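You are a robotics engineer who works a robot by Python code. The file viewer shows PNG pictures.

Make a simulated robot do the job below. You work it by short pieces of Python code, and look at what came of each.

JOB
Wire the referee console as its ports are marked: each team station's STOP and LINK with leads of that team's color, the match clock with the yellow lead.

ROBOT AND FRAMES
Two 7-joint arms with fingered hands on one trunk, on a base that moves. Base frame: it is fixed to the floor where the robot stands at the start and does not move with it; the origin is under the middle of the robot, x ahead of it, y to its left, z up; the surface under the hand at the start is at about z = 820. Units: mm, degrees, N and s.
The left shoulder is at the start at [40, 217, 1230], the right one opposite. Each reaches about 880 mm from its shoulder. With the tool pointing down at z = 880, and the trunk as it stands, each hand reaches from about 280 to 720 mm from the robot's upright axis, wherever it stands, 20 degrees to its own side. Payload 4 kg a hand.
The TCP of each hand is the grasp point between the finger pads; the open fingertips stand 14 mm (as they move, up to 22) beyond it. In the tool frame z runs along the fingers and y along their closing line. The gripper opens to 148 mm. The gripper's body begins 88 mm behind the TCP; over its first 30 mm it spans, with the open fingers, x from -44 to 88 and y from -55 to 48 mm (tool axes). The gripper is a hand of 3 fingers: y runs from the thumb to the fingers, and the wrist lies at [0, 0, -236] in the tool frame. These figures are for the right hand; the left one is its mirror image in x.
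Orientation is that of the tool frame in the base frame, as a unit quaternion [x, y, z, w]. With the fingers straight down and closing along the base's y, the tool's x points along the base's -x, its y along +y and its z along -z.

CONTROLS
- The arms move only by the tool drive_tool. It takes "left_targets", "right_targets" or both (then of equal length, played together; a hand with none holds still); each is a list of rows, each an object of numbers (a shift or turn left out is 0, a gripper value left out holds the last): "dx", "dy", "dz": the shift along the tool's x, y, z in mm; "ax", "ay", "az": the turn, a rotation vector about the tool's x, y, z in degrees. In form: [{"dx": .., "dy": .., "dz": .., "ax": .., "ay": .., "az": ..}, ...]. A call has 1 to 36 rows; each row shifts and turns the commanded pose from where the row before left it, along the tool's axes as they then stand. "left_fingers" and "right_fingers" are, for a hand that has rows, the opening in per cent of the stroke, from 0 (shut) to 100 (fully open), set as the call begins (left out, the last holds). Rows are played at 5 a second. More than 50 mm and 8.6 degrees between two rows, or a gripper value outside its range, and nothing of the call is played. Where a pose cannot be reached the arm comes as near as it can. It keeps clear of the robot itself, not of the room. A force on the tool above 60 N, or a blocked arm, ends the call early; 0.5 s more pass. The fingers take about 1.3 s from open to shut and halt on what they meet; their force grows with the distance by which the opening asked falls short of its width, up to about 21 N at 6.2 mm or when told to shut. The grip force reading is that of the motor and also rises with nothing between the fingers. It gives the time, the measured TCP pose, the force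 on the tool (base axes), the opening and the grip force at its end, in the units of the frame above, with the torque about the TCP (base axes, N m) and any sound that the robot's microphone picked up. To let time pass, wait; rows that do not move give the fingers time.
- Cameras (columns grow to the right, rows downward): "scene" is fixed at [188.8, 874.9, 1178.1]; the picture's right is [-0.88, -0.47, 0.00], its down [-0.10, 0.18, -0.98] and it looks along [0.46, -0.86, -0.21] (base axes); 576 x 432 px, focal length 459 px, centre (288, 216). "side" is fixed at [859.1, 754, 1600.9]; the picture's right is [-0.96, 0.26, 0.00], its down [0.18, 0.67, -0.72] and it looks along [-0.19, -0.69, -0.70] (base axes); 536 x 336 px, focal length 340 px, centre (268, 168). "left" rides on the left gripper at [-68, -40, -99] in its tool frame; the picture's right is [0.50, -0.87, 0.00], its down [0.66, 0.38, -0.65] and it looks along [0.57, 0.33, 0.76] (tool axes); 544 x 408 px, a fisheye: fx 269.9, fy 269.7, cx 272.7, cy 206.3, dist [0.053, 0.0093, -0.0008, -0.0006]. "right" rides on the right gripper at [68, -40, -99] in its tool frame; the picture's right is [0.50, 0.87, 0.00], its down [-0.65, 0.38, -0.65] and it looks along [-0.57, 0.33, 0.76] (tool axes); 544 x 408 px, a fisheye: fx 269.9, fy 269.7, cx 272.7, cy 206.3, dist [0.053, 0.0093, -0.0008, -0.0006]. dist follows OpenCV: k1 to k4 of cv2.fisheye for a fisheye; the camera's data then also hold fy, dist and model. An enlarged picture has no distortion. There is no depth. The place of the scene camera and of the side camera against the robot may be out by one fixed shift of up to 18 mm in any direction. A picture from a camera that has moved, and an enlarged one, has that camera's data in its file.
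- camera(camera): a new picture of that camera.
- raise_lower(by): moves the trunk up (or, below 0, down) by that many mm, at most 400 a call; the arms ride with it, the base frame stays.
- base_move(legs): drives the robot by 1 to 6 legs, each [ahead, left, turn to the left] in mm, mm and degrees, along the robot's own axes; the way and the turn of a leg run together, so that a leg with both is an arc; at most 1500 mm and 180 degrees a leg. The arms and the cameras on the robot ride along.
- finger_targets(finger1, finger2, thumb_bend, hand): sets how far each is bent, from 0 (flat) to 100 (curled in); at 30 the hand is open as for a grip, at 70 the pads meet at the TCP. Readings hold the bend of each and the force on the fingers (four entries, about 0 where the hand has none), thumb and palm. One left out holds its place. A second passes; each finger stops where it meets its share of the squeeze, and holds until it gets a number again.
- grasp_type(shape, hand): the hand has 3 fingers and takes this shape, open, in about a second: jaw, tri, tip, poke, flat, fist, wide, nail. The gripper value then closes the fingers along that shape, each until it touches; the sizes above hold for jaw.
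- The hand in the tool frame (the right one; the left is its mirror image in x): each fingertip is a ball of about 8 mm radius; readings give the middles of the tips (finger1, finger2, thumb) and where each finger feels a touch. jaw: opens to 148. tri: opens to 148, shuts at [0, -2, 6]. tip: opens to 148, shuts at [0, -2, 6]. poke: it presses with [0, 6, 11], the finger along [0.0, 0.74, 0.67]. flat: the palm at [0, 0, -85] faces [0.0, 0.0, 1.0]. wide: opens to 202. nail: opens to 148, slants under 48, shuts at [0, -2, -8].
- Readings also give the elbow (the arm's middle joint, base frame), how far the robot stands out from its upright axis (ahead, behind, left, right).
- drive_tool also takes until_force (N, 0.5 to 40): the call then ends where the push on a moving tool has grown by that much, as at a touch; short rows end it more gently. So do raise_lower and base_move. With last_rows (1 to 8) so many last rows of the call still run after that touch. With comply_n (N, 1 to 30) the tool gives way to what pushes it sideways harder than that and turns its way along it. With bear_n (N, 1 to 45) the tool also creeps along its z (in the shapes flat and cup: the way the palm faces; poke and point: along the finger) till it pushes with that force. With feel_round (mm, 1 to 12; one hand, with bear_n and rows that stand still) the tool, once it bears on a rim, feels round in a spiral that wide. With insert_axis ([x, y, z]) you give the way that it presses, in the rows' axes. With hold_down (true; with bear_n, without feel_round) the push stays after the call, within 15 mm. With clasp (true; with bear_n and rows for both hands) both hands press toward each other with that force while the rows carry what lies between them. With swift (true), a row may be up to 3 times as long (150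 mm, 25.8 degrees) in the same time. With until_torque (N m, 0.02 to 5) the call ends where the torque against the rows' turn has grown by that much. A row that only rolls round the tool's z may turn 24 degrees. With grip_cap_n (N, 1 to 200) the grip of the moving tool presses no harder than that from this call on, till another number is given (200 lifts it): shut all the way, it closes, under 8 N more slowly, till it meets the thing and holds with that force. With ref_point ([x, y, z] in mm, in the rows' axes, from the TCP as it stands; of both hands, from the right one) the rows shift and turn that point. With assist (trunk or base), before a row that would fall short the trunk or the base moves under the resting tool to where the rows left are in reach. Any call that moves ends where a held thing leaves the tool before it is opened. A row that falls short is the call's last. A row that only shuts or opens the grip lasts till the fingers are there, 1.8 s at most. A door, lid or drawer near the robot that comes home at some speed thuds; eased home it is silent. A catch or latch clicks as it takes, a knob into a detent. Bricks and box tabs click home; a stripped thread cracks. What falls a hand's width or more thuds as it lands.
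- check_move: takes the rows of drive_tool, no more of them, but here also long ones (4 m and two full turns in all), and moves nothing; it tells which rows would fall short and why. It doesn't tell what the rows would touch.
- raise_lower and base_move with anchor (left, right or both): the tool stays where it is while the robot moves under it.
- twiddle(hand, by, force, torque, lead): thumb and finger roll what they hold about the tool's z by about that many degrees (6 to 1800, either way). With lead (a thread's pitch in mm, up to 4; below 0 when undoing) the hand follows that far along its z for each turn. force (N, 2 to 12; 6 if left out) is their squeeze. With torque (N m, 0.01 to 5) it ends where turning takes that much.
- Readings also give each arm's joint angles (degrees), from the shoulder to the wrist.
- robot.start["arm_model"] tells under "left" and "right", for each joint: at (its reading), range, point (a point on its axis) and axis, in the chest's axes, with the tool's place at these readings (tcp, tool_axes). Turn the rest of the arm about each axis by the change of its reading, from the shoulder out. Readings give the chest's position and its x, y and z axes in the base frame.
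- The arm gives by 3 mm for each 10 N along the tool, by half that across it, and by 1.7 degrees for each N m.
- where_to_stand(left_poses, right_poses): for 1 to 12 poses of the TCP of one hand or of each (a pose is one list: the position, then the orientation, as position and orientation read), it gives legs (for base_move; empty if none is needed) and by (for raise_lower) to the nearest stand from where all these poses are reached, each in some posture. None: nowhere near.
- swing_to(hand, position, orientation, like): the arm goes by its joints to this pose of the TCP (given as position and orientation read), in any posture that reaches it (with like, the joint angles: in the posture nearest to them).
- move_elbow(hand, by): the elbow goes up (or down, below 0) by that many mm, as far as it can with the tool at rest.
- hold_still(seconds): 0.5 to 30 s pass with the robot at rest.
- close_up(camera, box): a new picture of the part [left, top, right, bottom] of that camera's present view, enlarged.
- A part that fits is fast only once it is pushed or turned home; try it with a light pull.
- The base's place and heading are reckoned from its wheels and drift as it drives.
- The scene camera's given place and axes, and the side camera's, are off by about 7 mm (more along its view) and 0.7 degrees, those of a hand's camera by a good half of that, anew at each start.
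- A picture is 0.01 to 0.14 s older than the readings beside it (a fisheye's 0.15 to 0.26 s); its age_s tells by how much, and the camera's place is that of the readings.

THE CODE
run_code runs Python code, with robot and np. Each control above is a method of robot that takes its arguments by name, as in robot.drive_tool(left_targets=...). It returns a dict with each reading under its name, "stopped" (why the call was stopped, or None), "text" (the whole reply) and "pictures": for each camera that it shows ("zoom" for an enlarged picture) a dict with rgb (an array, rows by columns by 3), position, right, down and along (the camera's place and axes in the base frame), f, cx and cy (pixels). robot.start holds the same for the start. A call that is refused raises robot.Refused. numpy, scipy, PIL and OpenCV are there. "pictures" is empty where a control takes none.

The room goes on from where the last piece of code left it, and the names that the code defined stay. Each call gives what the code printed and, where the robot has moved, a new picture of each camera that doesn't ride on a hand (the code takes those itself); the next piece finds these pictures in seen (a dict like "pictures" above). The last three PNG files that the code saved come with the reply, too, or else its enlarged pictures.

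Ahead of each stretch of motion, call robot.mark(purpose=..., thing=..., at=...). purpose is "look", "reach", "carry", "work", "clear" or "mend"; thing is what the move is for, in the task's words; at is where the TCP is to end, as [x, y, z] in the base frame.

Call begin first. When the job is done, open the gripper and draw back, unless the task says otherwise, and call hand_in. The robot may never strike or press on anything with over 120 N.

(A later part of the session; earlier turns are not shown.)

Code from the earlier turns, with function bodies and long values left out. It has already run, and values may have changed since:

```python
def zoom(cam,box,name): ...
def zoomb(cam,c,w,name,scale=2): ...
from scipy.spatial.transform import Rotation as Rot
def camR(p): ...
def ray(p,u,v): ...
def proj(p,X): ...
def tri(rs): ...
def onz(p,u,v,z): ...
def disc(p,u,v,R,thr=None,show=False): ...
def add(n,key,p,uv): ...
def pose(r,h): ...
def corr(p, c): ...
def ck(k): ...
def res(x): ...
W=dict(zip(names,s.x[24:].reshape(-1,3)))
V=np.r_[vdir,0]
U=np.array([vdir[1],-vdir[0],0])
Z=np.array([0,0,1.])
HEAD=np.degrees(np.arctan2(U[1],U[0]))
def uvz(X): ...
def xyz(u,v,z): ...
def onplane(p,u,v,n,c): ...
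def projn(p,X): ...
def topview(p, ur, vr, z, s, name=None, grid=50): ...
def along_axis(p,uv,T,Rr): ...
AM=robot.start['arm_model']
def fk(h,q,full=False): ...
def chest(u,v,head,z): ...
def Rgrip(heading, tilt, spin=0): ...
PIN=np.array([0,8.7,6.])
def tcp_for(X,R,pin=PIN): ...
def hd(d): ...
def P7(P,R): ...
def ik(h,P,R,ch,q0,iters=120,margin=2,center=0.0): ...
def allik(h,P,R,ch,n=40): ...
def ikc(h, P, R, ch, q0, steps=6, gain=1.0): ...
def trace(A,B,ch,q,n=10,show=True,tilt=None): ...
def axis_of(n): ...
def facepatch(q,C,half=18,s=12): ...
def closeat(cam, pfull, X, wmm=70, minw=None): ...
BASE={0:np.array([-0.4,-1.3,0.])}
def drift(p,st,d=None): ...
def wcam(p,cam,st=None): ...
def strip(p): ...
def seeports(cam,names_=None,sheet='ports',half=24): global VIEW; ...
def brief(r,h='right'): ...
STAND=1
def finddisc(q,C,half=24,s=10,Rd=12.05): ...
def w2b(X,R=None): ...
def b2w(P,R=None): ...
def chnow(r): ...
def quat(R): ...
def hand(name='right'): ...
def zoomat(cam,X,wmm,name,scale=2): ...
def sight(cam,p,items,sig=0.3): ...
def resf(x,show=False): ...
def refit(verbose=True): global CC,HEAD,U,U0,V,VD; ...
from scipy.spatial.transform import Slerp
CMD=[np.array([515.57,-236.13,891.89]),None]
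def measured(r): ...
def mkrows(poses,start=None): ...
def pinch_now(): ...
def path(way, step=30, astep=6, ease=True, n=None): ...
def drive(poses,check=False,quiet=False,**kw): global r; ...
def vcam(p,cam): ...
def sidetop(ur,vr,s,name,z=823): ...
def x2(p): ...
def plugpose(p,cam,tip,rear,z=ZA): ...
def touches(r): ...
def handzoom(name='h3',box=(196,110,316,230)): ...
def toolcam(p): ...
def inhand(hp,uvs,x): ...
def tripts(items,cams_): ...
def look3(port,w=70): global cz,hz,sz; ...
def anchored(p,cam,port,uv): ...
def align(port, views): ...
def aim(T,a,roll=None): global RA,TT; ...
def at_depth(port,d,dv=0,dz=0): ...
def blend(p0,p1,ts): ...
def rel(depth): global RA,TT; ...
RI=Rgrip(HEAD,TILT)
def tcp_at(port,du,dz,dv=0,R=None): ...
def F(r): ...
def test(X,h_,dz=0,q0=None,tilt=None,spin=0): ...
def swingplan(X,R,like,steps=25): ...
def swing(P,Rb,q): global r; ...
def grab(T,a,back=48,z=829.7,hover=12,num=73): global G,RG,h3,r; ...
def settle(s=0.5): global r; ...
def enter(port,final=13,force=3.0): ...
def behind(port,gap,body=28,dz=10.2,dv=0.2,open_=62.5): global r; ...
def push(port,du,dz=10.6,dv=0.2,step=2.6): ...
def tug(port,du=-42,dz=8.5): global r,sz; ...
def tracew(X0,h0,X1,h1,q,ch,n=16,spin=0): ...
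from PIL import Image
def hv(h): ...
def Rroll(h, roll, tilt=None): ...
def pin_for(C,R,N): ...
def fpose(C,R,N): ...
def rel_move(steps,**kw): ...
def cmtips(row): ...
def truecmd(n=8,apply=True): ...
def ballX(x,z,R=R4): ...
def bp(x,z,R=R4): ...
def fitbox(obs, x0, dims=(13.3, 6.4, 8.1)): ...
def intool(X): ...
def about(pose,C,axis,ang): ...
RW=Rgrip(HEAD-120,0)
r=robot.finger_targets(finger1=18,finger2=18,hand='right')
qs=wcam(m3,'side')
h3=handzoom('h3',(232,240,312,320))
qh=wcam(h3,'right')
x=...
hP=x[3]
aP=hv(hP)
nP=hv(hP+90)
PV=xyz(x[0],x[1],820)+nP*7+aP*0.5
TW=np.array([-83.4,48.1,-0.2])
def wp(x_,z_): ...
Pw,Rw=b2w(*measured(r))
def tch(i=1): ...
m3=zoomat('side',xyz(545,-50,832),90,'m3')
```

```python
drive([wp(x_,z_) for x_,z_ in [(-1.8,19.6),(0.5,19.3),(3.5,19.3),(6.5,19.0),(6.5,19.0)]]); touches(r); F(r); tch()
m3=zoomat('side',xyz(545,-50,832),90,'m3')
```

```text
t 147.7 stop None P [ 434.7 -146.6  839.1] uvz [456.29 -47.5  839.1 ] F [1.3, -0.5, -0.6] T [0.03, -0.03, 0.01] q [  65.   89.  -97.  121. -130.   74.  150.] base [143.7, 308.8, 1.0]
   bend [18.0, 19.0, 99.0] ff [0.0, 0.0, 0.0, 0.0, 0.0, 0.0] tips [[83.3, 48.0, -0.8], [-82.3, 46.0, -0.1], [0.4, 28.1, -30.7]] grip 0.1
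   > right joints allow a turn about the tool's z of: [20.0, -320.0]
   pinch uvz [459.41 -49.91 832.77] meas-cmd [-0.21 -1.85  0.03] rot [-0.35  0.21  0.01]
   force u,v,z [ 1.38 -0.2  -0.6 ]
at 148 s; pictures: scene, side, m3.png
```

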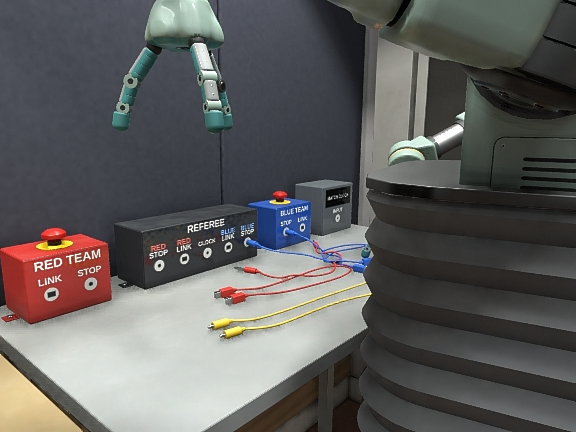

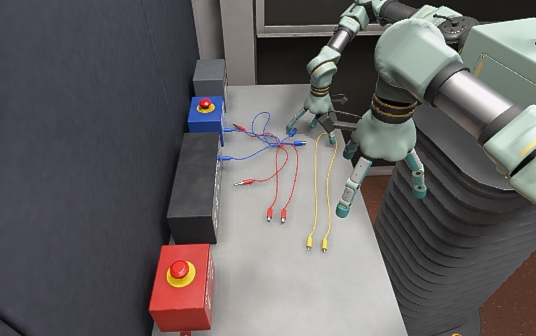

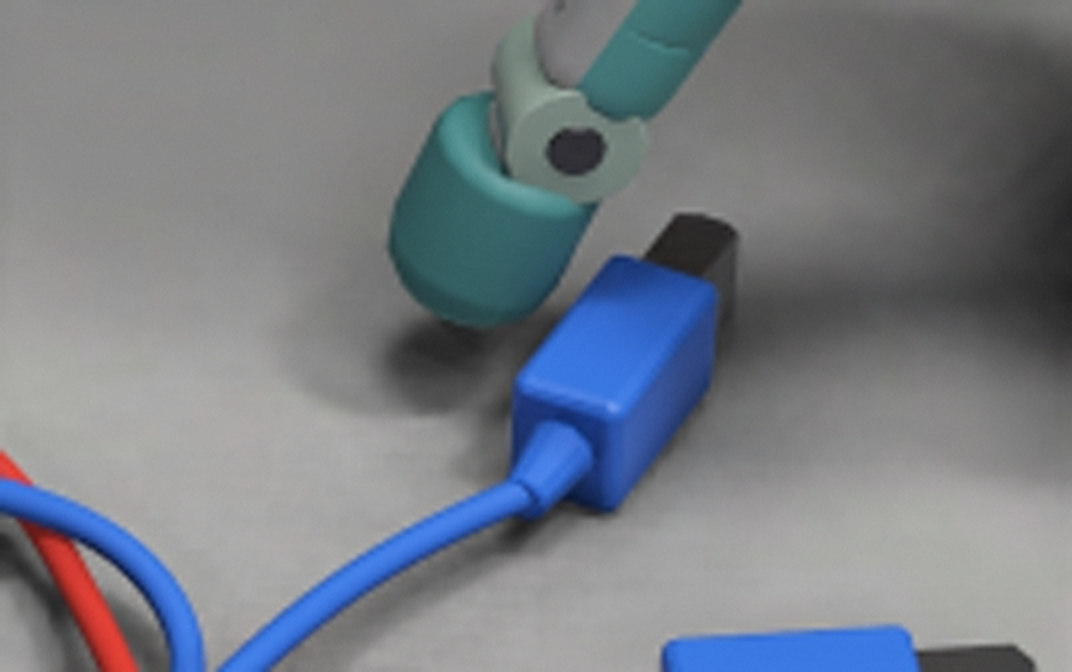

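```python
qs=wcam(m3,'side')
x=fitbox([(qs,(1,1,1),(617,251)),(qs,(1,-1,1),(721,285)),(qs,(-1,1,1),(510,382)),(qs,(-1,-1,1),(620,409)),(qs,(-1,-1,-1),(613,516)),(qs,(1,-1,-1),(713,385))],[538,-47,828,-117,0,0])
print('shift',(xyz(*x[:3])-xyz(539.9,-48.1,828))@nP,(xyz(*x[:3])-xyz(539.9,-48.1,828))@aP)
try:
    import mujoco; print('mujoco',mujoco.__version__)
except Exception as e: print(e)
m4=zoomat('side',xyz(610,-60,828),330,'m4')
```

```text
centre [536.2 -45.3 828.1] head -121.3 pitch -1.1 roll -1.0 rms 0.34
shift -4.540467400592494 -0.7150797163037772
mujoco 3.10.0
at 148 s; pictures: m4.png
```

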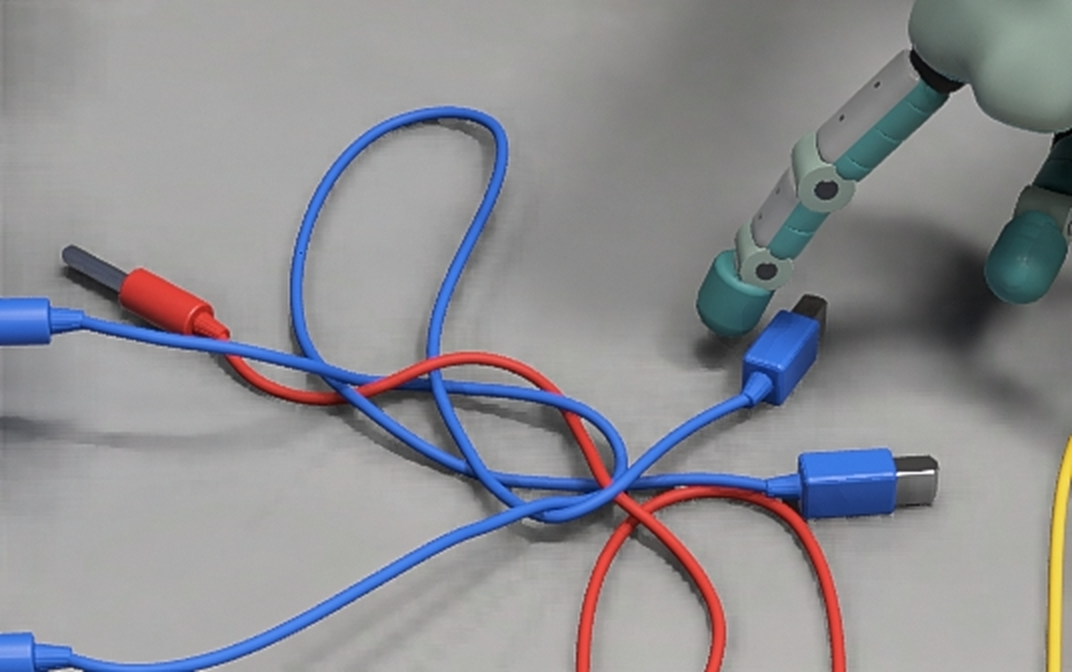

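```python
hP=x[3]; aP=hv(hP); nP=hv(hP+90); PV=xyz(x[0]-0.2,x[1]-0.3,820)+nP*7+aP*0.5
TW=np.array([-83.2,48.0,-1.0])
shots=[]
def shot():
    p=zoomat('side',xyz(540,-47,830),70,None,1); shots.append(p); return p
def sheet(name='seq',n=3):
    ims=[s['rgb'] for s in shots]
    while len(ims)%n: ims.append(np.zeros_like(ims[0]))
    Image.fromarray(np.vstack([np.hstack(ims[i:i+n]) for i in range(0,len(ims),n)])).save(name+'.png')
drive([wp(x_,z_) for x_,z_ in [(9,23),(3,25.5),(-2.5,25),(-3.2,22.5),(-3.2,20.5),(-3.2,19.5)]],quiet=True); tch(); print(r['right_finger forces'][1]); shot()
for st in [[(-1,19.5),(1.0,19.6)],[(3.2,19.6)],[(5.2,19.2)]]:
    drive([wp(*s) for s in st],quiet=True); tch(); print(st,r['time'],r['right_finger forces'][1]); shot()
sheet(n=2)
```

```text
pinch uvz [447.18 -41.97 834.41] meas-cmd [-0.49 -1.37  1.92] rot [-0.59 -0.53  0.06]
   touch rel pivot n -2.5 a 1.3 z 16.7
4.8
   pinch uvz [450.46 -43.81 832.15] meas-cmd [-0.65 -0.99 -0.39] rot [-0.38  0.21  0.05]
[(-1, 19.5), (1.0, 19.6)] 150.5 0.1
   pinch uvz [451.8  -45.25 831.68] meas-cmd [-1.24 -1.17 -0.86] rot [-0.38  0.19  0.09]
[(3.2, 19.6)] 151.2 0.1
   pinch uvz [453.98 -45.54 831.81] meas-cmd [-0.61 -0.52 -0.31] rot [-0.51  0.25  0.05]
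[(5.2, 19.2)] 151.8 0.0
at 152 s; pictures: scene, side, seq.png
```

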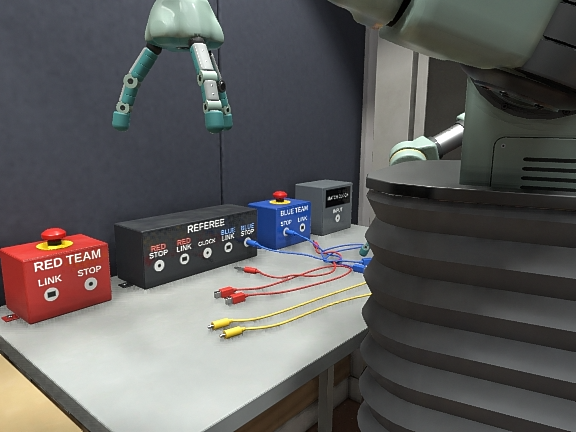

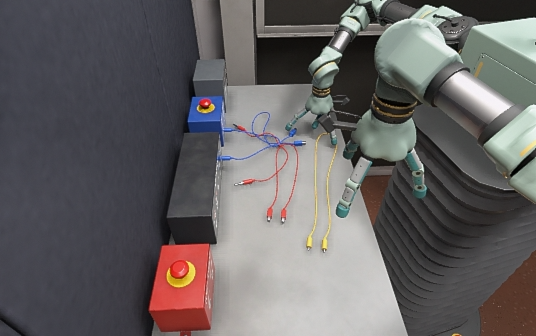

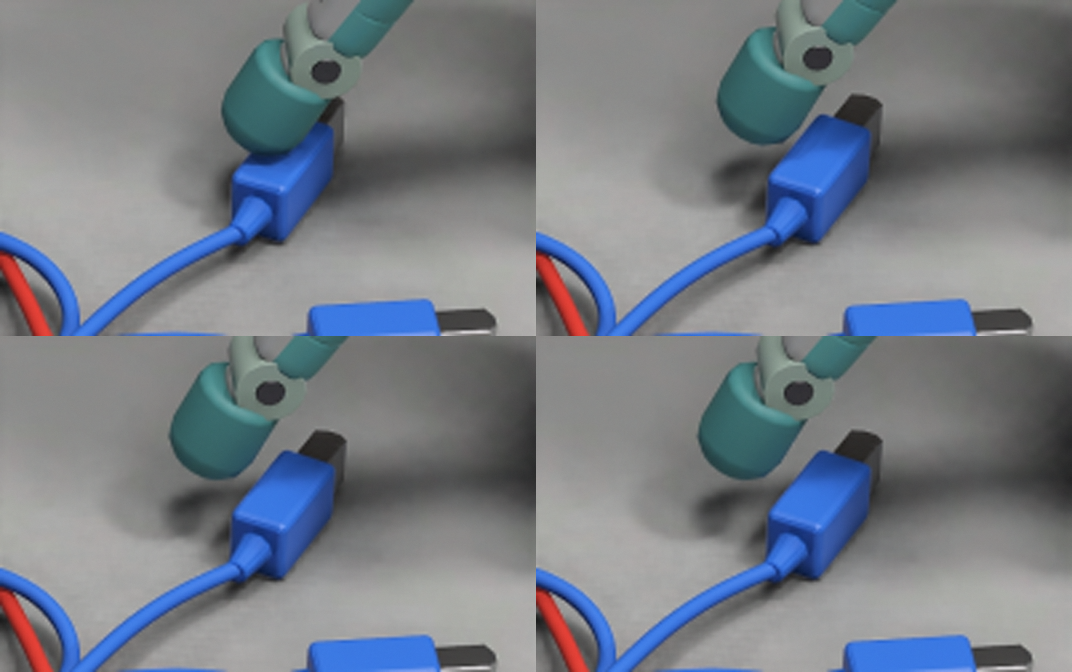

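```python
brief(r)
qs=wcam(shots[-1],'side'); Pw,Rw=b2w(*measured(r)); tp=Pw+Rw@np.array(r['right_fingertips'][1]); print(uvz(tp),(tp-PV)@nP,(tp-PV)[2],proj(qs,tp))
pz=zoomat('scene',W['rL'],40,'pz'); pz2=zoomat('scene',W['cRL'],40,'pz2')
```

```text
t 151.8 stop None P [ 430.6 -140.5  838.3] uvz [450.95 -42.45 838.3 ] F [-0.1, 0.9, 0.5] T [0.02, 0.04, -0.02] q [  64.   89.  -97.  122. -131.   74.  151.] base [143.7, 308.8, 1.0]
   bend [18.0, 12.0, 99.0] ff [0.0, 0.0, 0.0, 0.0, 0.0, 0.0] tips [[83.3, 48.0, -0.8], [-88.7, 52.3, -6.1], [0.0, 29.1, -34.0]] grip 0.1
   > right joints allow a turn about the tool's z of: [20.0, -320.0]
[552.63 -51.92 843.74] 10.451553900072204 23.742349422069765 [213.27 108.2 ]
at 152 s; pictures: pz.png, pz2.png
```

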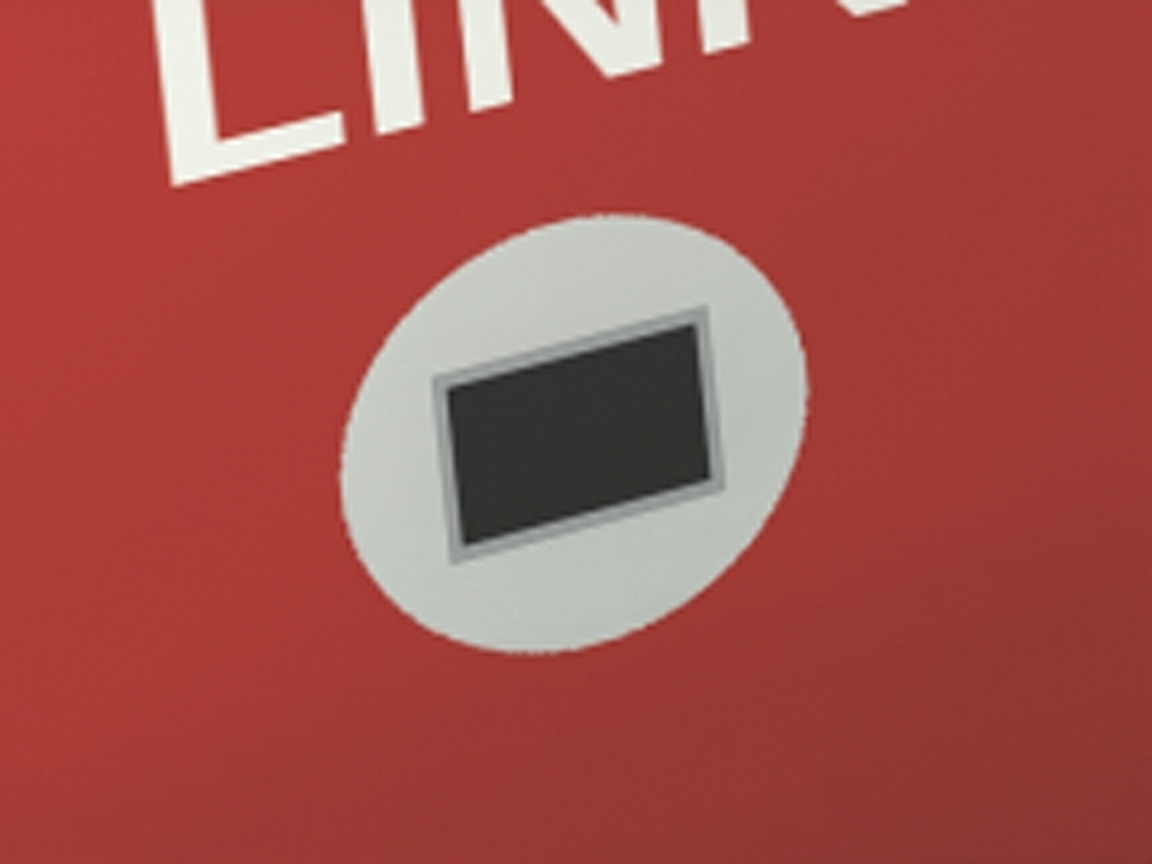

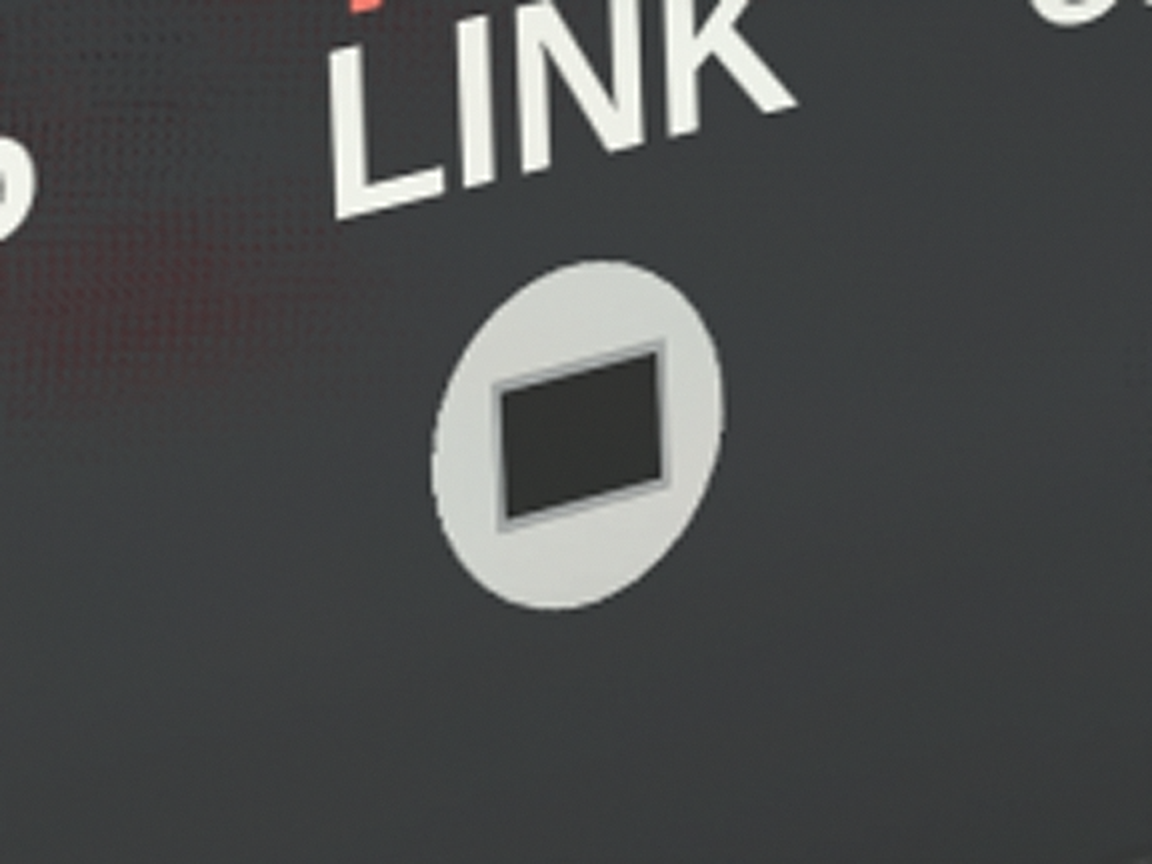

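```python
def toy(pathf,T,mt,mf,k,th0=0,m=0.012,kf=1000.,rb=6.3,spin=None,dt=1e-4,damp=2e-5):
    # own 2-D penalty model: box 14x16 on a table, ball on a spring. SI inside; pivot starts at x=0
    hw,hh=.007,.008; I=m*(4*hw*hw+4*hh*hh)/12; r_=rb/1000
    th=np.radians(th0); c,s=np.cos(th),np.sin(th); X=-hw*c+hh*s; Zc=hw*s+hh*c; vx=vz=w=0.
    bx,bz=[v/1000 for v in pathf(0)]; ux=uz=0.; mb=0.05; cb=15.; anch={}; mx=th
    import math
    def fr(key,N,vt,mu):
        a=anch.get(key,0.)-vt*dt*8000; f=a-vt*4
        if abs(f)>mu*N: f=math.copysign(mu*N,f); a=max(-mu*N,min(mu*N,a))
        anch[key]=a; return f
    for i in range(int(T/dt)):
        t=i*dt; c,s=math.cos(th),math.sin(th); Fx=0.;Fz=-m*9.81; M=-k*1e-3*th-damp*w
        for j,(a,b) in enumerate(((hw,-hh),(-hw,-hh),(hw,hh),(-hw,hh))):
            px=a*c+b*s; pz=-a*s+b*c
            if Zc+pz<0:
                N=max(0,-(Zc+pz)*20000-(vz-w*px)*10); f=fr(j,N,vx+w*pz,mt); Fx+=f;Fz+=N;M+=f*pz-N*px
            else: anch[j]=0.
        if i%50==0: tx,tz=[v/1000 for v in pathf(t)]
        Gx=kf*(tx-bx)-cb*ux; Gz=kf*(tz-bz)-cb*uz
        lx=(bx-X)*c-(bz-Zc)*s; lz=(bx-X)*s+(bz-Zc)*c; qx=max(-hw,min(hw,lx)); qz=max(-hh,min(hh,lz)); d=math.hypot(lx-qx,lz-qz)
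        if 0<d<r_:
            nx=((lx-qx)*c+(lz-qz)*s)/d; nz=(-(lx-qx)*s+(lz-qz)*c)/d; px=qx*c+qz*s; pz=-qx*s+qz*c
            rvx=vx+w*pz-ux; rvz=vz-w*px-uz; N=max(0,(r_-d)*8000+(rvx*nx+rvz*nz)*5); f=fr('b',N,rvx*nz-rvz*nx,mf)
            fx=-N*nx+f*nz; fz=-N*nz-f*nx; Fx+=fx;Fz+=fz;M+=fx*pz-fz*px; Gx-=fx;Gz-=fz
        else: anch['b']=0.
        vx+=Fx/m*dt;vz+=Fz/m*dt;w+=M/I*dt;X+=vx*dt;Zc+=vz*dt;th+=w*dt;ux+=Gx/mb*dt;uz+=Gz/mb*dt;bx+=ux*dt;bz+=uz*dt; mx=max(mx,th)
    return round(math.degrees(th)),round(math.degrees(mx)),round((X+hw*math.cos(th)-hh*math.sin(th))*1000,1)
def pl(pts):
    pts=np.array(pts,float); return lambda t:(float(np.interp(t,pts[:,0],pts[:,1])),float(np.interp(t,pts[:,0],pts[:,2])))
import time; t0=time.time()
p6=pl([(0,-2.3,22.4),(.1,-2.3,21),(.2,-1.6,20.5),(.7,7.5,20.2)])
for mt in (.12,.2,.3,.5):
    for mf in (.3,.5,1.):
        print(mt,mf,[toy(p6,1.0,mt,mf,k) for k in (0,.3,1,3,10)])
print(time.time()-t0)
```

```text
0.12 0.3 [(0, 0, np.float64(9.4)), (0, 0, np.float64(9.4)), (0, 0, np.float64(9.4)), (0, 0, np.float64(9.4)), (0, 0, np.float64(9.4))]
0.12 0.5 [(0, 0, np.float64(9.4)), (0, 0, np.float64(9.4)), (0, 0, np.float64(9.4)), (0, 0, np.float64(9.4)), (0, 0, np.float64(9.4))]
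0.12 1.0 [(0, 0, np.float64(9.4)), (0, 0, np.float64(9.4)), (0, 0, np.float64(9.4)), (0, 0, np.float64(9.4)), (0, 0, np.float64(9.4))]
0.2 0.3 [(0, 36, np.float64(-5.0)), (0, 34, np.float64(-3.0)), (29, 31, np.float64(-0.9)), (25, 26, np.float64(-0.0)), (0, 19, np.float64(-1.3))]
0.2 0.5 [(48, 48, np.float64(-4.2)), (0, 45, np.float64(-7.0)), (0, 43, np.float64(-5.2)), (35, 35, np.float64(-0.0)), (21, 26, np.float64(0.0))]
0.2 1.0 [(50, 50, np.float64(-4.5)), (49, 49, np.float64(-4.3)), (47, 47, np.float64(-3.7)), (35, 35, np.float64(-0.0)), (34, 34, np.float64(0.0))]
0.3 0.3 [(32, 32, np.float64(-0.0)), (31, 31, np.float64(-0.0)), (30, 30, np.float64(-0.0)), (25, 26, np.float64(-0.0)), (0, 19, np.float64(-0.7))]
0.3 0.5 [(35, 35, np.float64(-0.0)), (35, 35, np.float64(-0.0)), (35, 35, np.float64(-0.0)), (35, 35, np.float64(-0.0)), (21, 26, np.float64(0.0))]
0.3 1.0 [(35, 35, np.float64(-0.0)), (35, 35, np.float64(-0.0)), (35, 35, np.float64(-0.0)), (35, 35, np.float64(-0.0)), (34, 34, np.float64(0.0))]
0.5 0.3 [(32, 32, np.float64(-0.0)), (31, 31, np.float64(-0.0)), (30, 30, np.float64(-0.0)), (25, 26, np.float64(-0.0)), (0, 19, np.float64(-0.3))]
0.5 0.5 [(35, 35, np.float64(-0.0)), (35, 35, np.float64(-0.0)), (35, 35, np.float64(-0.0)), (35, 35, np.float64(-0.0)), (21, 26, np.float64(0.0))]
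0.5 1.0 [(35, 35, np.float64(-0.0)), (35, 35, np.float64(-0.0)), (35, 35, np.float64(-0.0)), (35, 35, np.float64(-0.0)), (34, 34, np.float64(0.0))]
17.704875946044922
at 152 s; pictures: none, as the robot has not moved
```

```python
sets=[(.2,.3,0),(.17,.4,0),(.2,.4,.3),(.2,.5,.3),(.17,.5,.1),(.2,.5,1),(.15,.6,.3),(.25,.3,.2),(.15,.8,1)]
def sh(o): return (o[0],o[1],float(o[2]))
print('trial6',[sh(toy(p6,1.0,*s)) for s in sets])
cands={
 'down':pl([(0,-1.5,22.4),(.1,-1.5,20.5),(.4,4.5,20),(.8,6,12),(1.0,18,12)]),
 'down_back':pl([(0,-1.5,22.4),(.1,-1.5,20.5),(.4,4.5,20),(.8,1,12),(1.0,18,12)]),
 'fast':pl([(0,-1.5,22.4),(.1,-1.5,20.),(.25,9,17),(.4,18,11)]),
 'hard':pl([(0,-1.5,22.4),(.1,-1.5,17.5),(.6,10,17),(.8,18,12)]),
}
for n_,p_ in cands.items(): print(n_,[sh(toy(p_,1.4,*s)) for s in sets])
# push from a propped tilt
for th0 in (26,31,35):
    t_=np.radians(th0); x0=-20.3*np.cos(t_)+14*np.sin(t_); z0=20.3*np.sin(t_)+14*np.cos(t_)
    for nm,p_ in (('level',pl([(0,x0,z0),(.6,x0+12,z0)])),('rise',pl([(0,x0,z0),(.3,x0+5,z0+1.5),(.6,x0+12,z0+1.5)])),('quick',pl([(0,x0,z0),(.15,x0+12,z0+1)]))):
        print(th0,nm,[sh(toy(p_,1.0,*s,th0=th0)) for s in sets])
```

```text
trial6 [(0, 36, -5.0), (51, 51, -4.8), (0, 42, -6.4), (0, 45, -7.0), (0, 46, -8.1), (0, 43, -5.2), (0, 0, 9.4), (31, 32, -0.0), (0, 0, 9.4)]
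down [(90, 90, -31.1), (90, 90, -27.2), (90, 90, -30.6), (90, 90, -30.5), (90, 90, -27.2), (0, 60, -21.7), (0, 61, -22.2), (90, 90, -34.3), (0, 50, -16.9)]
down_back [(90, 104, -50.3), (90, 108, -63.9), (90, 98, -49.6), (90, 98, -49.6), (90, 106, -63.6), (0, 80, -36.6), (90, 104, -76.3), (90, 96, -35.7), (0, 84, -59.2)]
fast [(90, 90, -16.4), (90, 90, -18.1), (90, 90, -10.7), (90, 90, -10.8), (90, 90, -17.9), (0, 52, -7.5), (90, 90, -19.3), (90, 90, -7.0), (0, 52, -10.4)]
hard [(90, 90, -23.0), (90, 90, -27.0), (90, 90, -19.4), (90, 90, -19.8), (90, 90, -26.7), (0, 52, -13.7), (90, 90, -30.2), (90, 90, -11.0), (0, 54, -20.4)]
26 level [(90, 90, 2.8), (25, 26, 12.2), (0, 26, 16.9), (0, 26, 16.9), (0, 26, 16.9), (0, 26, 16.9), (0, 26, 16.9), (90, 90, 1.1), (0, 26, 17.0)]
26 rise [(90, 90, 2.8), (90, 90, 3.3), (0, 26, 8.4), (90, 90, 3.4), (90, 90, 2.6), (0, 26, 6.9), (0, 26, 7.2), (90, 90, 1.1), (0, 26, 7.2)]
26 quick [(90, 90, 2.8), (90, 90, 4.3), (44, 45, 6.3), (40, 41, 7.4), (90, 90, 8.2), (0, 26, 12.5), (0, 27, 16.8), (90, 90, 1.2), (0, 26, 13.2)]
31 level [(90, 90, 2.8), (90, 90, 3.3), (90, 90, 0.9), (90, 90, 0.9), (90, 90, 2.6), (0, 31, 8.7), (0, 31, 10.4), (90, 90, 1.1), (0, 31, 9.1)]
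31 rise [(90, 90, 2.7), (90, 90, 3.3), (90, 90, 0.9), (90, 90, 0.9), (90, 90, 2.5), (0, 31, 8.2), (0, 31, 9.0), (90, 90, 1.1), (0, 31, 8.6)]
31 quick [(90, 90, 2.8), (90, 90, 3.4), (90, 90, 1.0), (90, 90, 1.0), (90, 90, 2.6), (0, 31, 14.3), (90, 90, 6.2), (90, 90, 1.2), (0, 31, 15.0)]
35 level [(90, 90, 2.8), (90, 90, 3.3), (90, 90, 1.0), (90, 90, 1.0), (90, 90, 2.6), (0, 35, 9.9), (90, 90, 1.3), (90, 90, 1.1), (0, 35, 10.4)]
35 rise [(90, 90, 2.8), (90, 90, 3.2), (90, 90, 0.9), (90, 90, 0.9), (90, 90, 2.6), (0, 35, 9.4), (90, 90, 1.3), (90, 90, 1.1), (0, 35, 9.8)]
35 quick [(90, 90, 2.8), (90, 90, 3.4), (90, 90, 1.0), (90, 90, 1.0), (90, 90, 2.6), (0, 35, 16.2), (90, 90, 1.4), (90, 90, 1.1), (0, 35, 16.6)]
at 152 s; pictures: none, as the robot has not moved
```

```python
def rowsp(pts,ex=0,ez=0,dt_=0.2): return pl([(0,pts[0][0]+ex,22.5)]+[(0.15+dt_*i,p[0]+ex,p[1]+ez) for i,p in enumerate(pts)])
S2=[(.2,.3,0),(.2,.4,.3),(.17,.5,.1),(.15,.6,.3),(.25,.3,.2)]
for nm,pts in {'A':[(-1.5,21),(4.5,20),(8,15),(14,11),(20,11)],'B':[(-1.5,21),(6,18.5),(12,12),(20,11)],'C':[(-1.5,21),(8,17),(17,11)]}.items():
    for ex,ez in ((0,0),(1.5,0),(-1.5,0),(0,1),(1.5,1)):
        print(nm,ex,ez,[sh(toy(rowsp(pts,ex,ez),1.3,*s)) for s in S2])
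```

```text
A 0 0 [(90, 90, -20.9), (0, 63, -18.3), (90, 90, -20.5), (0, 56, -17.2), (90, 90, -16.1)]
A 1.5 0 [(90, 90, -10.9), (90, 90, -7.2), (90, 90, -11.3), (90, 90, -8.8), (90, 90, -8.1)]
A -1.5 0 [(90, 90, -34.7), (90, 90, -40.7), (90, 102, -97.6), (2, 2, 19.3), (90, 90, -27.8)]
A 0 1 [(90, 90, -18.2), (0, 56, -13.5), (90, 90, -20.2), (90, 90, -30.2), (0, 56, -13.0)]
A 1.5 1 [(90, 90, -10.3), (90, 90, -6.4), (90, 90, -10.8), (90, 90, -7.7), (90, 90, -7.2)]
B 0 0 [(90, 90, -18.6), (0, 61, -15.6), (90, 90, -18.6), (0, 56, -16.2), (90, 90, -10.5)]
B 1.5 0 [(0, 45, -9.1), (0, 41, -8.6), (0, 43, -10.2), (0, 40, -10.4), (90, 90, -6.3)]
B -1.5 0 [(90, 90, -26.7), (90, 90, -30.7), (90, 102, -85.5), (2, 2, 19.3), (90, 90, -22.7)]
B 0 1 [(90, 90, -15.6), (0, 53, -11.5), (90, 90, -14.6), (0, 57, -15.6), (0, 52, -10.2)]
B 1.5 1 [(90, 90, -9.1), (90, 90, -5.4), (90, 90, -9.1), (90, 90, -6.2), (90, 90, -5.6)]
C 0 0 [(90, 90, -18.4), (90, 90, -12.4), (90, 90, -19.9), (90, 90, -21.5), (90, 90, -8.8)]
C 1.5 0 [(90, 90, -11.5), (0, 46, -10.4), (90, 90, -6.9), (0, 46, -12.9), (0, 48, -8.7)]
C -1.5 0 [(90, 90, -22.4), (90, 90, -25.0), (90, 102, -88.3), (2, 2, 16.3), (90, 90, -18.9)]
C 0 1 [(90, 90, -15.0), (0, 54, -11.1), (90, 90, -15.7), (0, 56, -14.5), (0, 50, -8.4)]
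C 1.5 1 [(0, 43, -7.7), (0, 41, -7.7), (0, 41, -8.5), (0, 38, -8.1), (0, 44, -6.5)]
at 152 s; pictures: none, as the robot has not moved
```

```python
rel_move([Z*6+nP*1,Z*12.5+nP*3],quiet=True)
r=robot.finger_targets(finger2=23,hand='right'); print(r['right_bend'],r['right_fingertips'])
m3=zoomat('side',xyz(540,-47,830),70,'m3')
TW=np.array(r['right_fingertips'][1]); Pw,Rw=b2w(*CMD); X=Pw+Rw@TW-PV; print(X@nP,X@aP,X[2]); print(proj(wcam(m3,'side'),Pw+Rw@TW))
```

```text
pinch uvz [457.6  -47.37 845.22] meas-cmd [ 0.36 -1.03  0.59] rot [-0.41  0.2   0.04]
[18.0, 23.0, 99.0] [[83.3, 48.0, -0.8], [-79.3, 44.6, 1.4], [-0.2, 28.9, -31.8]]
4.378279197560142 3.487757174488488 29.300000000000068
[505.27 158.29]
at 154 s; pictures: scene, side, m3.png
```

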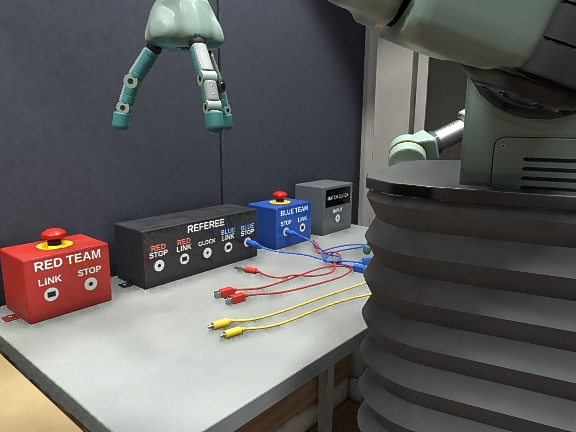

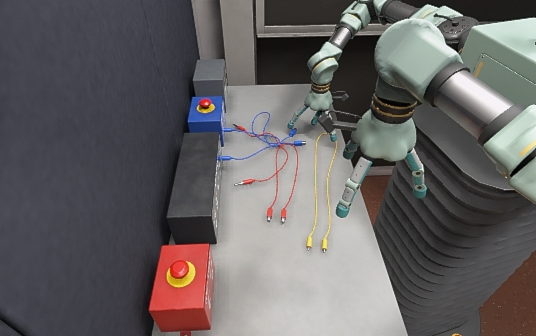

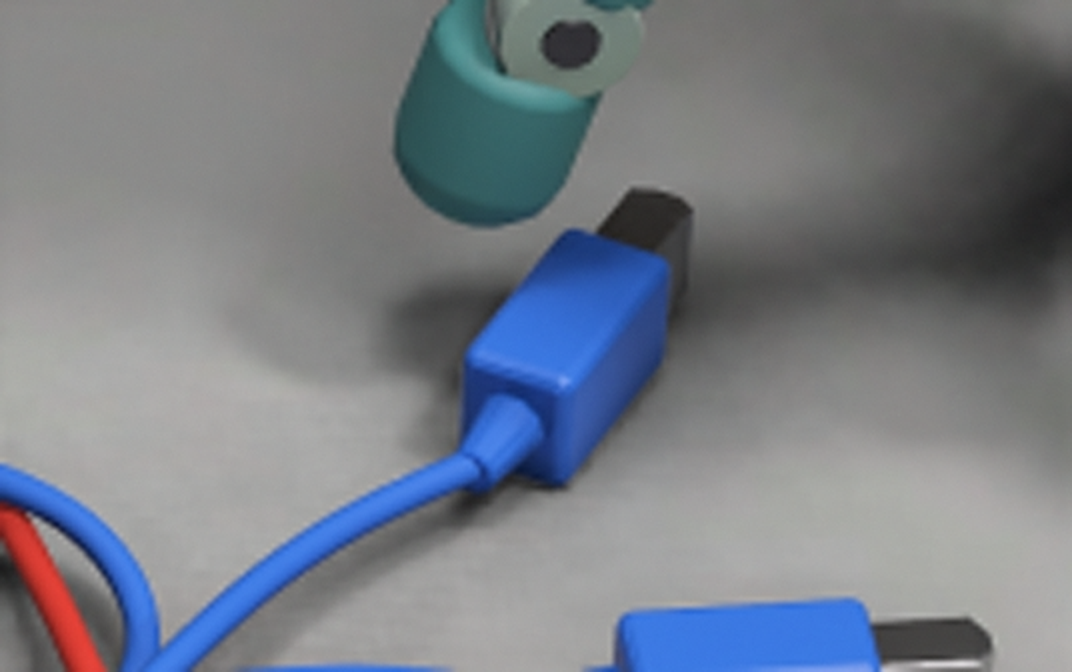

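```python
drive([wp(x_,z_) for x_,z_ in [(0,27),(-1.7,24.5),(-1.7,22.6),(-1.7,21.7)]],quiet=True); tch(); print(r['right_finger forces'][1],r['right_fingertips'][1])
shots=[]; shot(); sheet(n=1)
```

```text
pinch uvz [454.23 -41.45 838.78] meas-cmd [ 0.29 -1.23  1.73] rot [-0.5  -0.1   0.01]
   touch rel pivot n -2.0 a 0.3 z 16.3
2.8 [-79.3, 44.6, 1.4]
at 155 s; pictures: scene, side, seq.png
```

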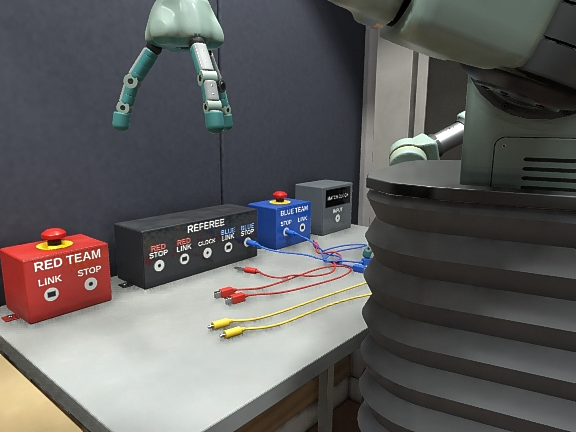

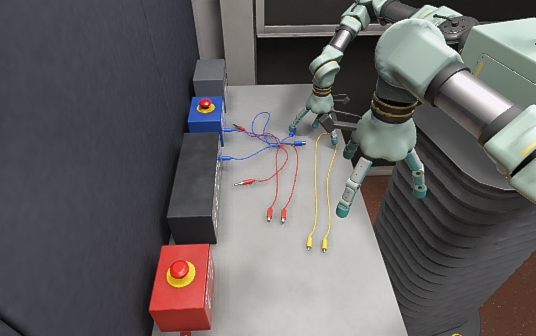

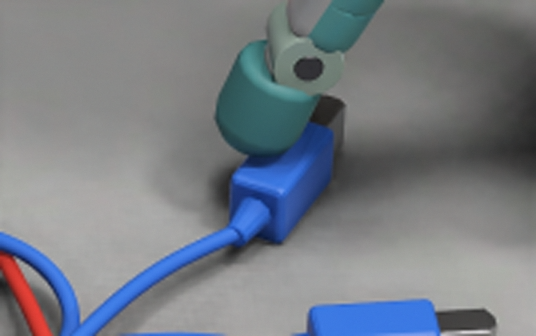

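```python
drive([wp(x_,z_) for x_,z_ in [(4.5,21.4),(8,16.5),(12.5,12.3)]],quiet=True); tch(); print(r['right_finger forces'][1],r['right_fingertips'][1],r['right_bend'])
m3=zoomat('side',xyz(540,-47,830),70,'m3')
```

```text
pinch uvz [465.36 -47.19 827.56] meas-cmd [-0.3   0.58 -0.07] rot [-0.44  0.27  0.02]
0.0 [-76.6, 44.5, 2.8] [18.0, 24.0, 100.0]
at 157 s; pictures: scene, side, m3.png
```

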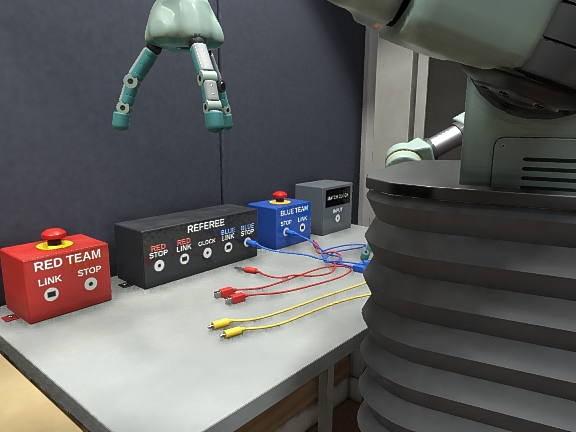

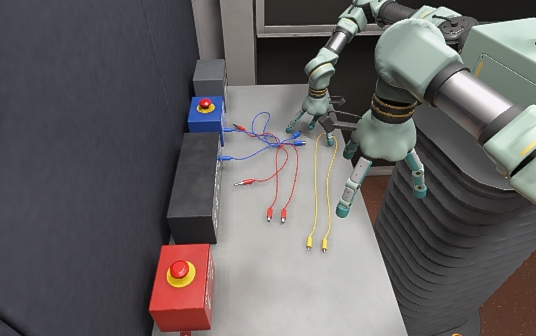

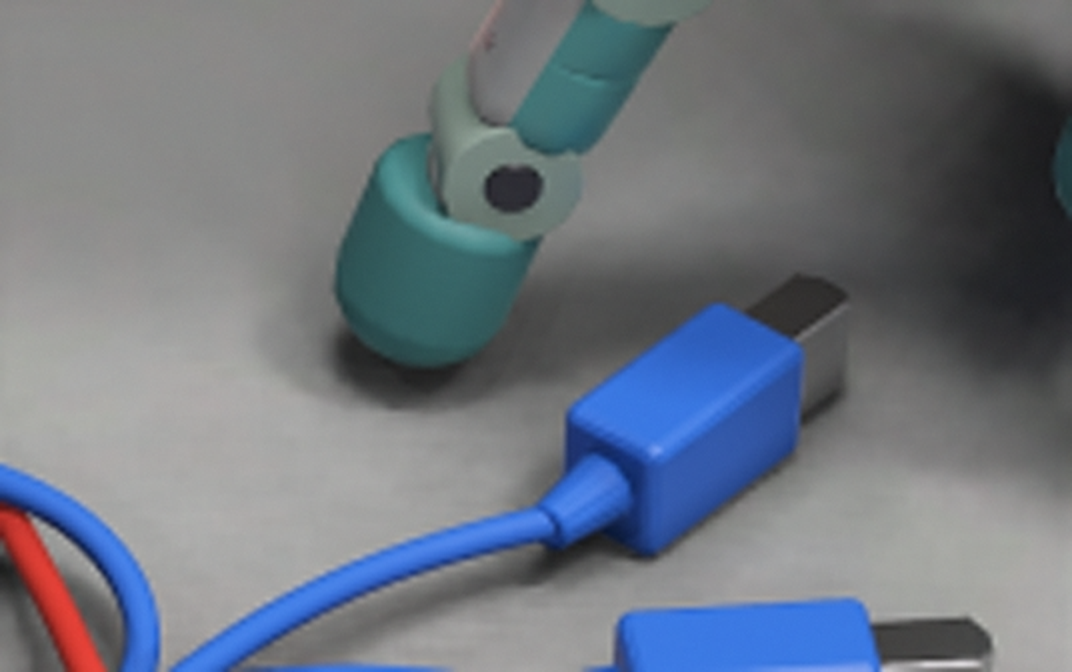

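```python
# finger joint places from an earlier hand picture (bend 63), in the tool frame
tc=dict(position=np.array([68,-40,-99.]),right=np.array([.5,.866,0]),down=np.array([-.652,.377,-.658]),along=np.array([-.57,.329,.753]),f=269.9,fy=269.7,cx=272.7,cy=206.3,dist=[0.053,0.0093,-0.0008,-0.0006],model='fisheye')
l1=np.array([-.5,.866,0]); r1=np.array([.866,.5,0])
for nm,px in {'PIP':(782,385),'PIP rim a':(838,385),'PIP rim b':(728,395),'PIP rim c':(790,349),'DIP':(670,316),'DIP rim':(708,308),'tip end':(578,335),'prox out low':(886,680),'MCP':(820,730)}.items():
    for lo in (-8,-10):
        X=onplane(tc,px[0]/2,px[1]/2,l1,lo); print(nm,lo,'r %.1f z %.1f'%(X@r1,X[2]),end=' | ')
    print()
for nm,px in {'thumb PIP':(415,445),'thumb DIP':(587,485),'thumb PIP rim':(362,440),'thumb prox out':(205,660)}.items():
    X=onplane(tc,px[0]/2,px[1]/2,np.array([1.,0,0]),10); print(nm,X.round(1))
print(AM['right'].keys()); print(np.round(AM['right']['point']))
```

```text
PIP -8 r 46.2 z -36.6 | PIP -10 r 46.0 z -38.7 | 
PIP rim a -8 r 53.8 z -41.2 | PIP rim a -10 r 53.3 z -43.1 | 
PIP rim b -8 r 37.7 z -34.0 | PIP rim b -10 r 37.8 z -36.1 | 
PIP rim c -8 r 50.2 z -29.5 | PIP rim c -10 r 49.8 z -31.8 | 
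DIP -8 r 33.0 z -5.8 | DIP -10 r 33.2 z -8.9 | 
DIP rim -8 r 40.6 z -8.7 | DIP rim -10 r 40.6 z -11.7 | 
tip end -8 r 12.3 z 2.7 | tip end -10 r 13.2 z -0.7 | 
prox out low -8 r 43.9 z -83.1 | prox out low -10 r 43.7 z -83.6 | 
MCP -8 r 35.9 z -86.0 | MCP -10 r 36.0 z -86.5 | 
thumb PIP [ 10.  -29.  -42.6]
thumb DIP [ 10.    1.9 -36.8]
thumb PIP rim [ 10.  -36.7 -45.6]
thumb prox out [ 10.  -45.4 -81.8]
dict_keys(['at', 'range', 'point', 'axis', 'slides', 'tcp', 'tool_axes'])
[[  35. -146.    1.]
 [  35. -216.    1.]
 [  64. -284.   82.]
 [ 160. -435.  267.]
 [ 237. -389.  238.]
 [ 350. -272.  141.]
 [ 350. -272.   86.]]
at 157 s; pictures: none, as the robot has not moved
```

```python
print(uvz(b2w(np.array(r['chest position']))), HEAD)
ch0=chnow(r); b0=np.r_[BASE[STAND][:2],0]
def chat(du,dv,dz,dh=0):
    Rz=Rot.from_euler('z',dh,degrees=True).as_matrix()
    return Rz@(ch0[0]-b0)+b0+U*du+V*dv+Z*dz,Rz@ch0[1]
def RD(roll=-84,pitch=9,tilt=35):
    return Rot.from_rotvec(V*np.radians(pitch)).as_matrix()@Rot.from_rotvec(U*np.radians(roll)).as_matrix()@Rgrip(HEAD,tilt)
def trace_path(way,ch,q0,n=10):
    rg=np.array(AM['right']['range']); worst=99; emax=0; q=np.array(q0,float); out=[]
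    X0,R0=way[0]; P_,Rb=w2b(tcp_for(X0,R0),R0); q,e,el=ikc('right',P_,Rb,ch,q,12); out.append(np.round(q)); emax=e
    for (X0,R0),(X1,R1) in zip(way[:-1],way[1:]):
        S=Slerp([0,1],Rot.from_matrix([R0,R1]))
        for t in np.linspace(0,1,n+1)[1:]:
            R_=S(t).as_matrix(); P_,Rb=w2b(tcp_for(X0*(1-t)+X1*t,R_),R_); q2,e,el=ikc('right',P_,Rb,ch,q,3)
            if np.abs(q2-q).max()>45: emax=max(emax,99)
            q=q2; worst=min(worst,(q-rg[:,0]).min(),(rg[:,1]-q).min()); emax=max(emax,e)
        out.append(np.round(q))
    return round(worst),round(emax,1),out,uvz(b2w(el)).round()
qI=np.array([77,72,-105,82,-127,38,33.])
for dv in (100,200,280):
  for dz in (0,-120):
    ch=chat(0,dv,dz)
    for port in ('cBL','cRL'):
        w_,e,out,el=trace_path([(W[port]-U*90,RI),(W[port]-U*60,RD()),(W[port]-U*25,RD())],ch,qI,8)
        print(dv,dz,port,w_,e,out[0],out[-1],el)
```

```text
[  75.72  325.48 1229.8 ] -12.693748447396988
100 0 cBL 2 27.2 [  89.   59. -121.  107. -159.   60.   73.] [  77.    8. -145.   51. -162.  110.   13.] [ 508.  270. 1123.]
100 0 cRL 2 9.8 [  96.   37. -132.  105. -158.   65.   92.] [  67.  -10. -145.   23. -162.  110.    1.] [ 452.  374. 1067.]
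100 -120 cBL 2 27.5 [  98.   65. -109.  114. -148.   76.   52.] [  96.   14. -145.   75. -162.  119.    9.] [ 526.  238. 1123.]
100 -120 cRL 2 3.7 [ 102.   44. -116.  112. -149.   81.   70.] [  90.   -3. -145.   59. -162.  125.    1.] [ 506.  342. 1087.]
200 0 cBL 2 41.9 [  65.   73.  -90.  102. -151.   56.   48.] [  78.   19. -145.   55. -162.  102.   17.] [ 513.  304. 1132.]
200 0 cRL 2 23.0 [  89.   55. -121.  107. -160.   63.   75.] [  76.    5. -145.   49. -162.  111.   12.] [ 503.  390. 1117.]
200 -120 cBL 2 48.6 [  78.   77.  -84.  109. -142.   73.   33.] [  98.   26. -145.   77. -162.  111.    9.] [ 522.  263. 1130.]
200 -120 cRL 2 21.6 [ 101.   60. -113.  115. -148.   77.   58.] [  95.   10. -145.   73. -162.  120.    8.] [ 525.  360. 1118.]
280 0 cBL 2 50.0 [  62.   79.  -87.   94. -137.   44.   37.] [  77.   26. -145.   52. -162.   94.   19.] [ 507.  338. 1129.]
280 0 cRL 2 35.4 [  79.   67. -107.  105. -156.   58.   60.] [  78.   14. -145.   55. -162.  106.   15.] [ 513.  414. 1130.]
280 -120 cBL 2 61.7 [  77.   84.  -84.  101. -131.   64.   21.] [  98.   34. -145.   74. -162.  103.    8.] [ 509.  290. 1128.]
280 -120 cRL 2 39.0 [  89.   72.  -97.  112. -145.   75.   42.] [  97.   20. -145.   77. -162.  115.    9.] [ 526.  378. 1129.]
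at 157 s; pictures: none, as the robot has not moved
```

```python
S120=Rot.from_euler('z',-120,degrees=True).as_matrix()   # maps the (f1,f2) pair onto (thumb,f1)
print(S120@np.array([.866,.5,0]),S120@np.array([-.866,.5,0]))
def pose_pair(X,R,pair):
    # R is the frame of a virtual f1/f2 hand; returns the real tool pose
    Rr=R if pair==0 else R@S120.T
    return w2b(X-R@PIN,Rr)
def trace_path(way,ch,q0,n=8,pair=0):
    rg=np.array(AM['right']['range']); worst=99; emax=0; out=[]
    q,e,el=ikc('right',*pose_pair(*way[0],pair),ch,np.array(q0,float),12); out.append(np.round(q).astype(int)); emax=e
    for (X0,R0),(X1,R1) in zip(way[:-1],way[1:]):
        S=Slerp([0,1],Rot.from_matrix([R0,R1]))
        for t in np.linspace(0,1,n+1)[1:]:
            q2,e,el=ikc('right',*pose_pair(X0*(1-t)+X1*t,S(t).as_matrix(),pair),ch,q,3)
            if np.abs(q2-q).max()>45: emax=max(emax,99)
            q=q2; worst=min(worst,(q-rg[:,0]).min(),(rg[:,1]-q).min()); emax=max(emax,e)
        out.append(np.round(q).astype(int))
    return round(worst),round(emax,1),out,uvz(b2w(el)).round()
for dv,dz,port in ((100,-120,'cBL'),(0,-200,'cBL'),(200,-120,'cRL'),(50,-200,'cRL')):
    sol=allik('right',*pose_pair(W[port]-U*25,RD(),0),chat(0,dv,dz),30)
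    print('left',dv,dz,port,[(round(m),np.round(q).astype(int).tolist(),uvz(b2w(el)).round().tolist()) for m,q,el in sol[:3]])
for dv,dz,port in ((0,0,'cRL'),(100,0,'cRL'),(200,0,'cRL'),(200,0,'rL'),(200,-120,'rL'),(280,0,'rL'),(-200,0,'bL'),(-200,-120,'bL'),(-300,0,'bL')):
    w_,e,out,el=trace_path([(W[port]-U*90,RI),(W[port]-U*60,RD(84)),(W[port]-U*25,RD(84))],chat(0,dv,dz),qI+[0,0,0,0,0,0,-120],8,1)
    print('right',dv,dz,port,w_,e,out[0],out[-1],el)
```

```text
[ 0. -1.  0.] [0.87 0.5  0.  ]
left 100 -120 cBL [(26, [35, 3, -14, 78, 79, 106, -60], [391.0, 267.0, 829.0]), (12, [34, -11, 8, 78, 72, 83, -55], [367.0, 341.0, 831.0]), (4, [37, -19, 21, 78, -76, -69, 168], [359.0, 384.0, 847.0])]
left 0 -200 cBL [(18, [53, 6, -42, 73, 10, -146, -144], [460.0, 179.0, 828.0]), (15, [97, 8, -132, 73, 108, -143, -84], [521.0, 180.0, 1058.0]), (11, [55, 8, -47, 73, 20, -153, -136], [468.0, 170.0, 837.0])]
left 200 -120 cRL [(30, [39, 7, -26, 75, 80, 119, -62], [410.0, 354.0, 844.0]), (19, [85, 20, -123, 75, 92, -145, -82], [524.0, 308.0, 1062.0]), (17, [50, 19, -56, 75, 28, -147, -126], [458.0, 294.0, 898.0])]
left 50 -200 cRL [(14, [55, -9, -32, 57, -13, -134, -151], [440.0, 319.0, 844.0]), (11, [53, -12, -27, 57, 66, 129, -68], [433.0, 328.0, 840.0]), (10, [61, -3, -52, 57, 25, -154, -127], [469.0, 289.0, 870.0])]
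right 0 0 cRL 6 0.3 [  95   21 -131   98 -151   68 -145] [  59   41  -99   66 -118  -32 -118] [ 454.  -27. 1072.]
right 100 0 cRL 7 0.3 [  97   36 -134  105 -157   64 -147] [  60   48 -104   62 -123  -45 -103] [ 438.   30. 1090.]
right 200 0 cRL 11 0.2 [  96   52 -132  108 -159   58 -157] [  58   52 -106   48 -125  -63  -87] [ 424.  111. 1091.]
right 200 0 rL 3 0.3 [  93   10 -128   88 -145   69 -147] [  56   32  -91   65 -117  -23 -129] [ 462.  221. 1049.]
right 200 -120 rL 12 0.3 [ 109   12 -128   95 -132   71 -153] [  57   40  -74   85 -127    3 -134] [458. 176. 955.]
right 280 0 rL 5 0.3 [  95   21 -131   98 -151   68 -145] [  59   41  -99   66 -118  -32 -119] [ 455.  252. 1072.]
right -200 0 bL 7 0.2 [  96   53 -132  107 -159   57 -157] [  57   51 -105   46 -126  -64  -85] [ 423. -288. 1089.]
right -200 -120 bL 2 99 [ 119   54 -141  114 -142   60 -167] [  77   65 -112   71 -135  -48  -84] [ 403. -345. 1057.]
right -300 0 bL 7 0.3 [  97   37 -134  105 -157   63 -147] [  60   48 -104   60 -124  -46 -101] [ 436. -371. 1090.]
at 157 s; pictures: none, as the robot has not moved
```

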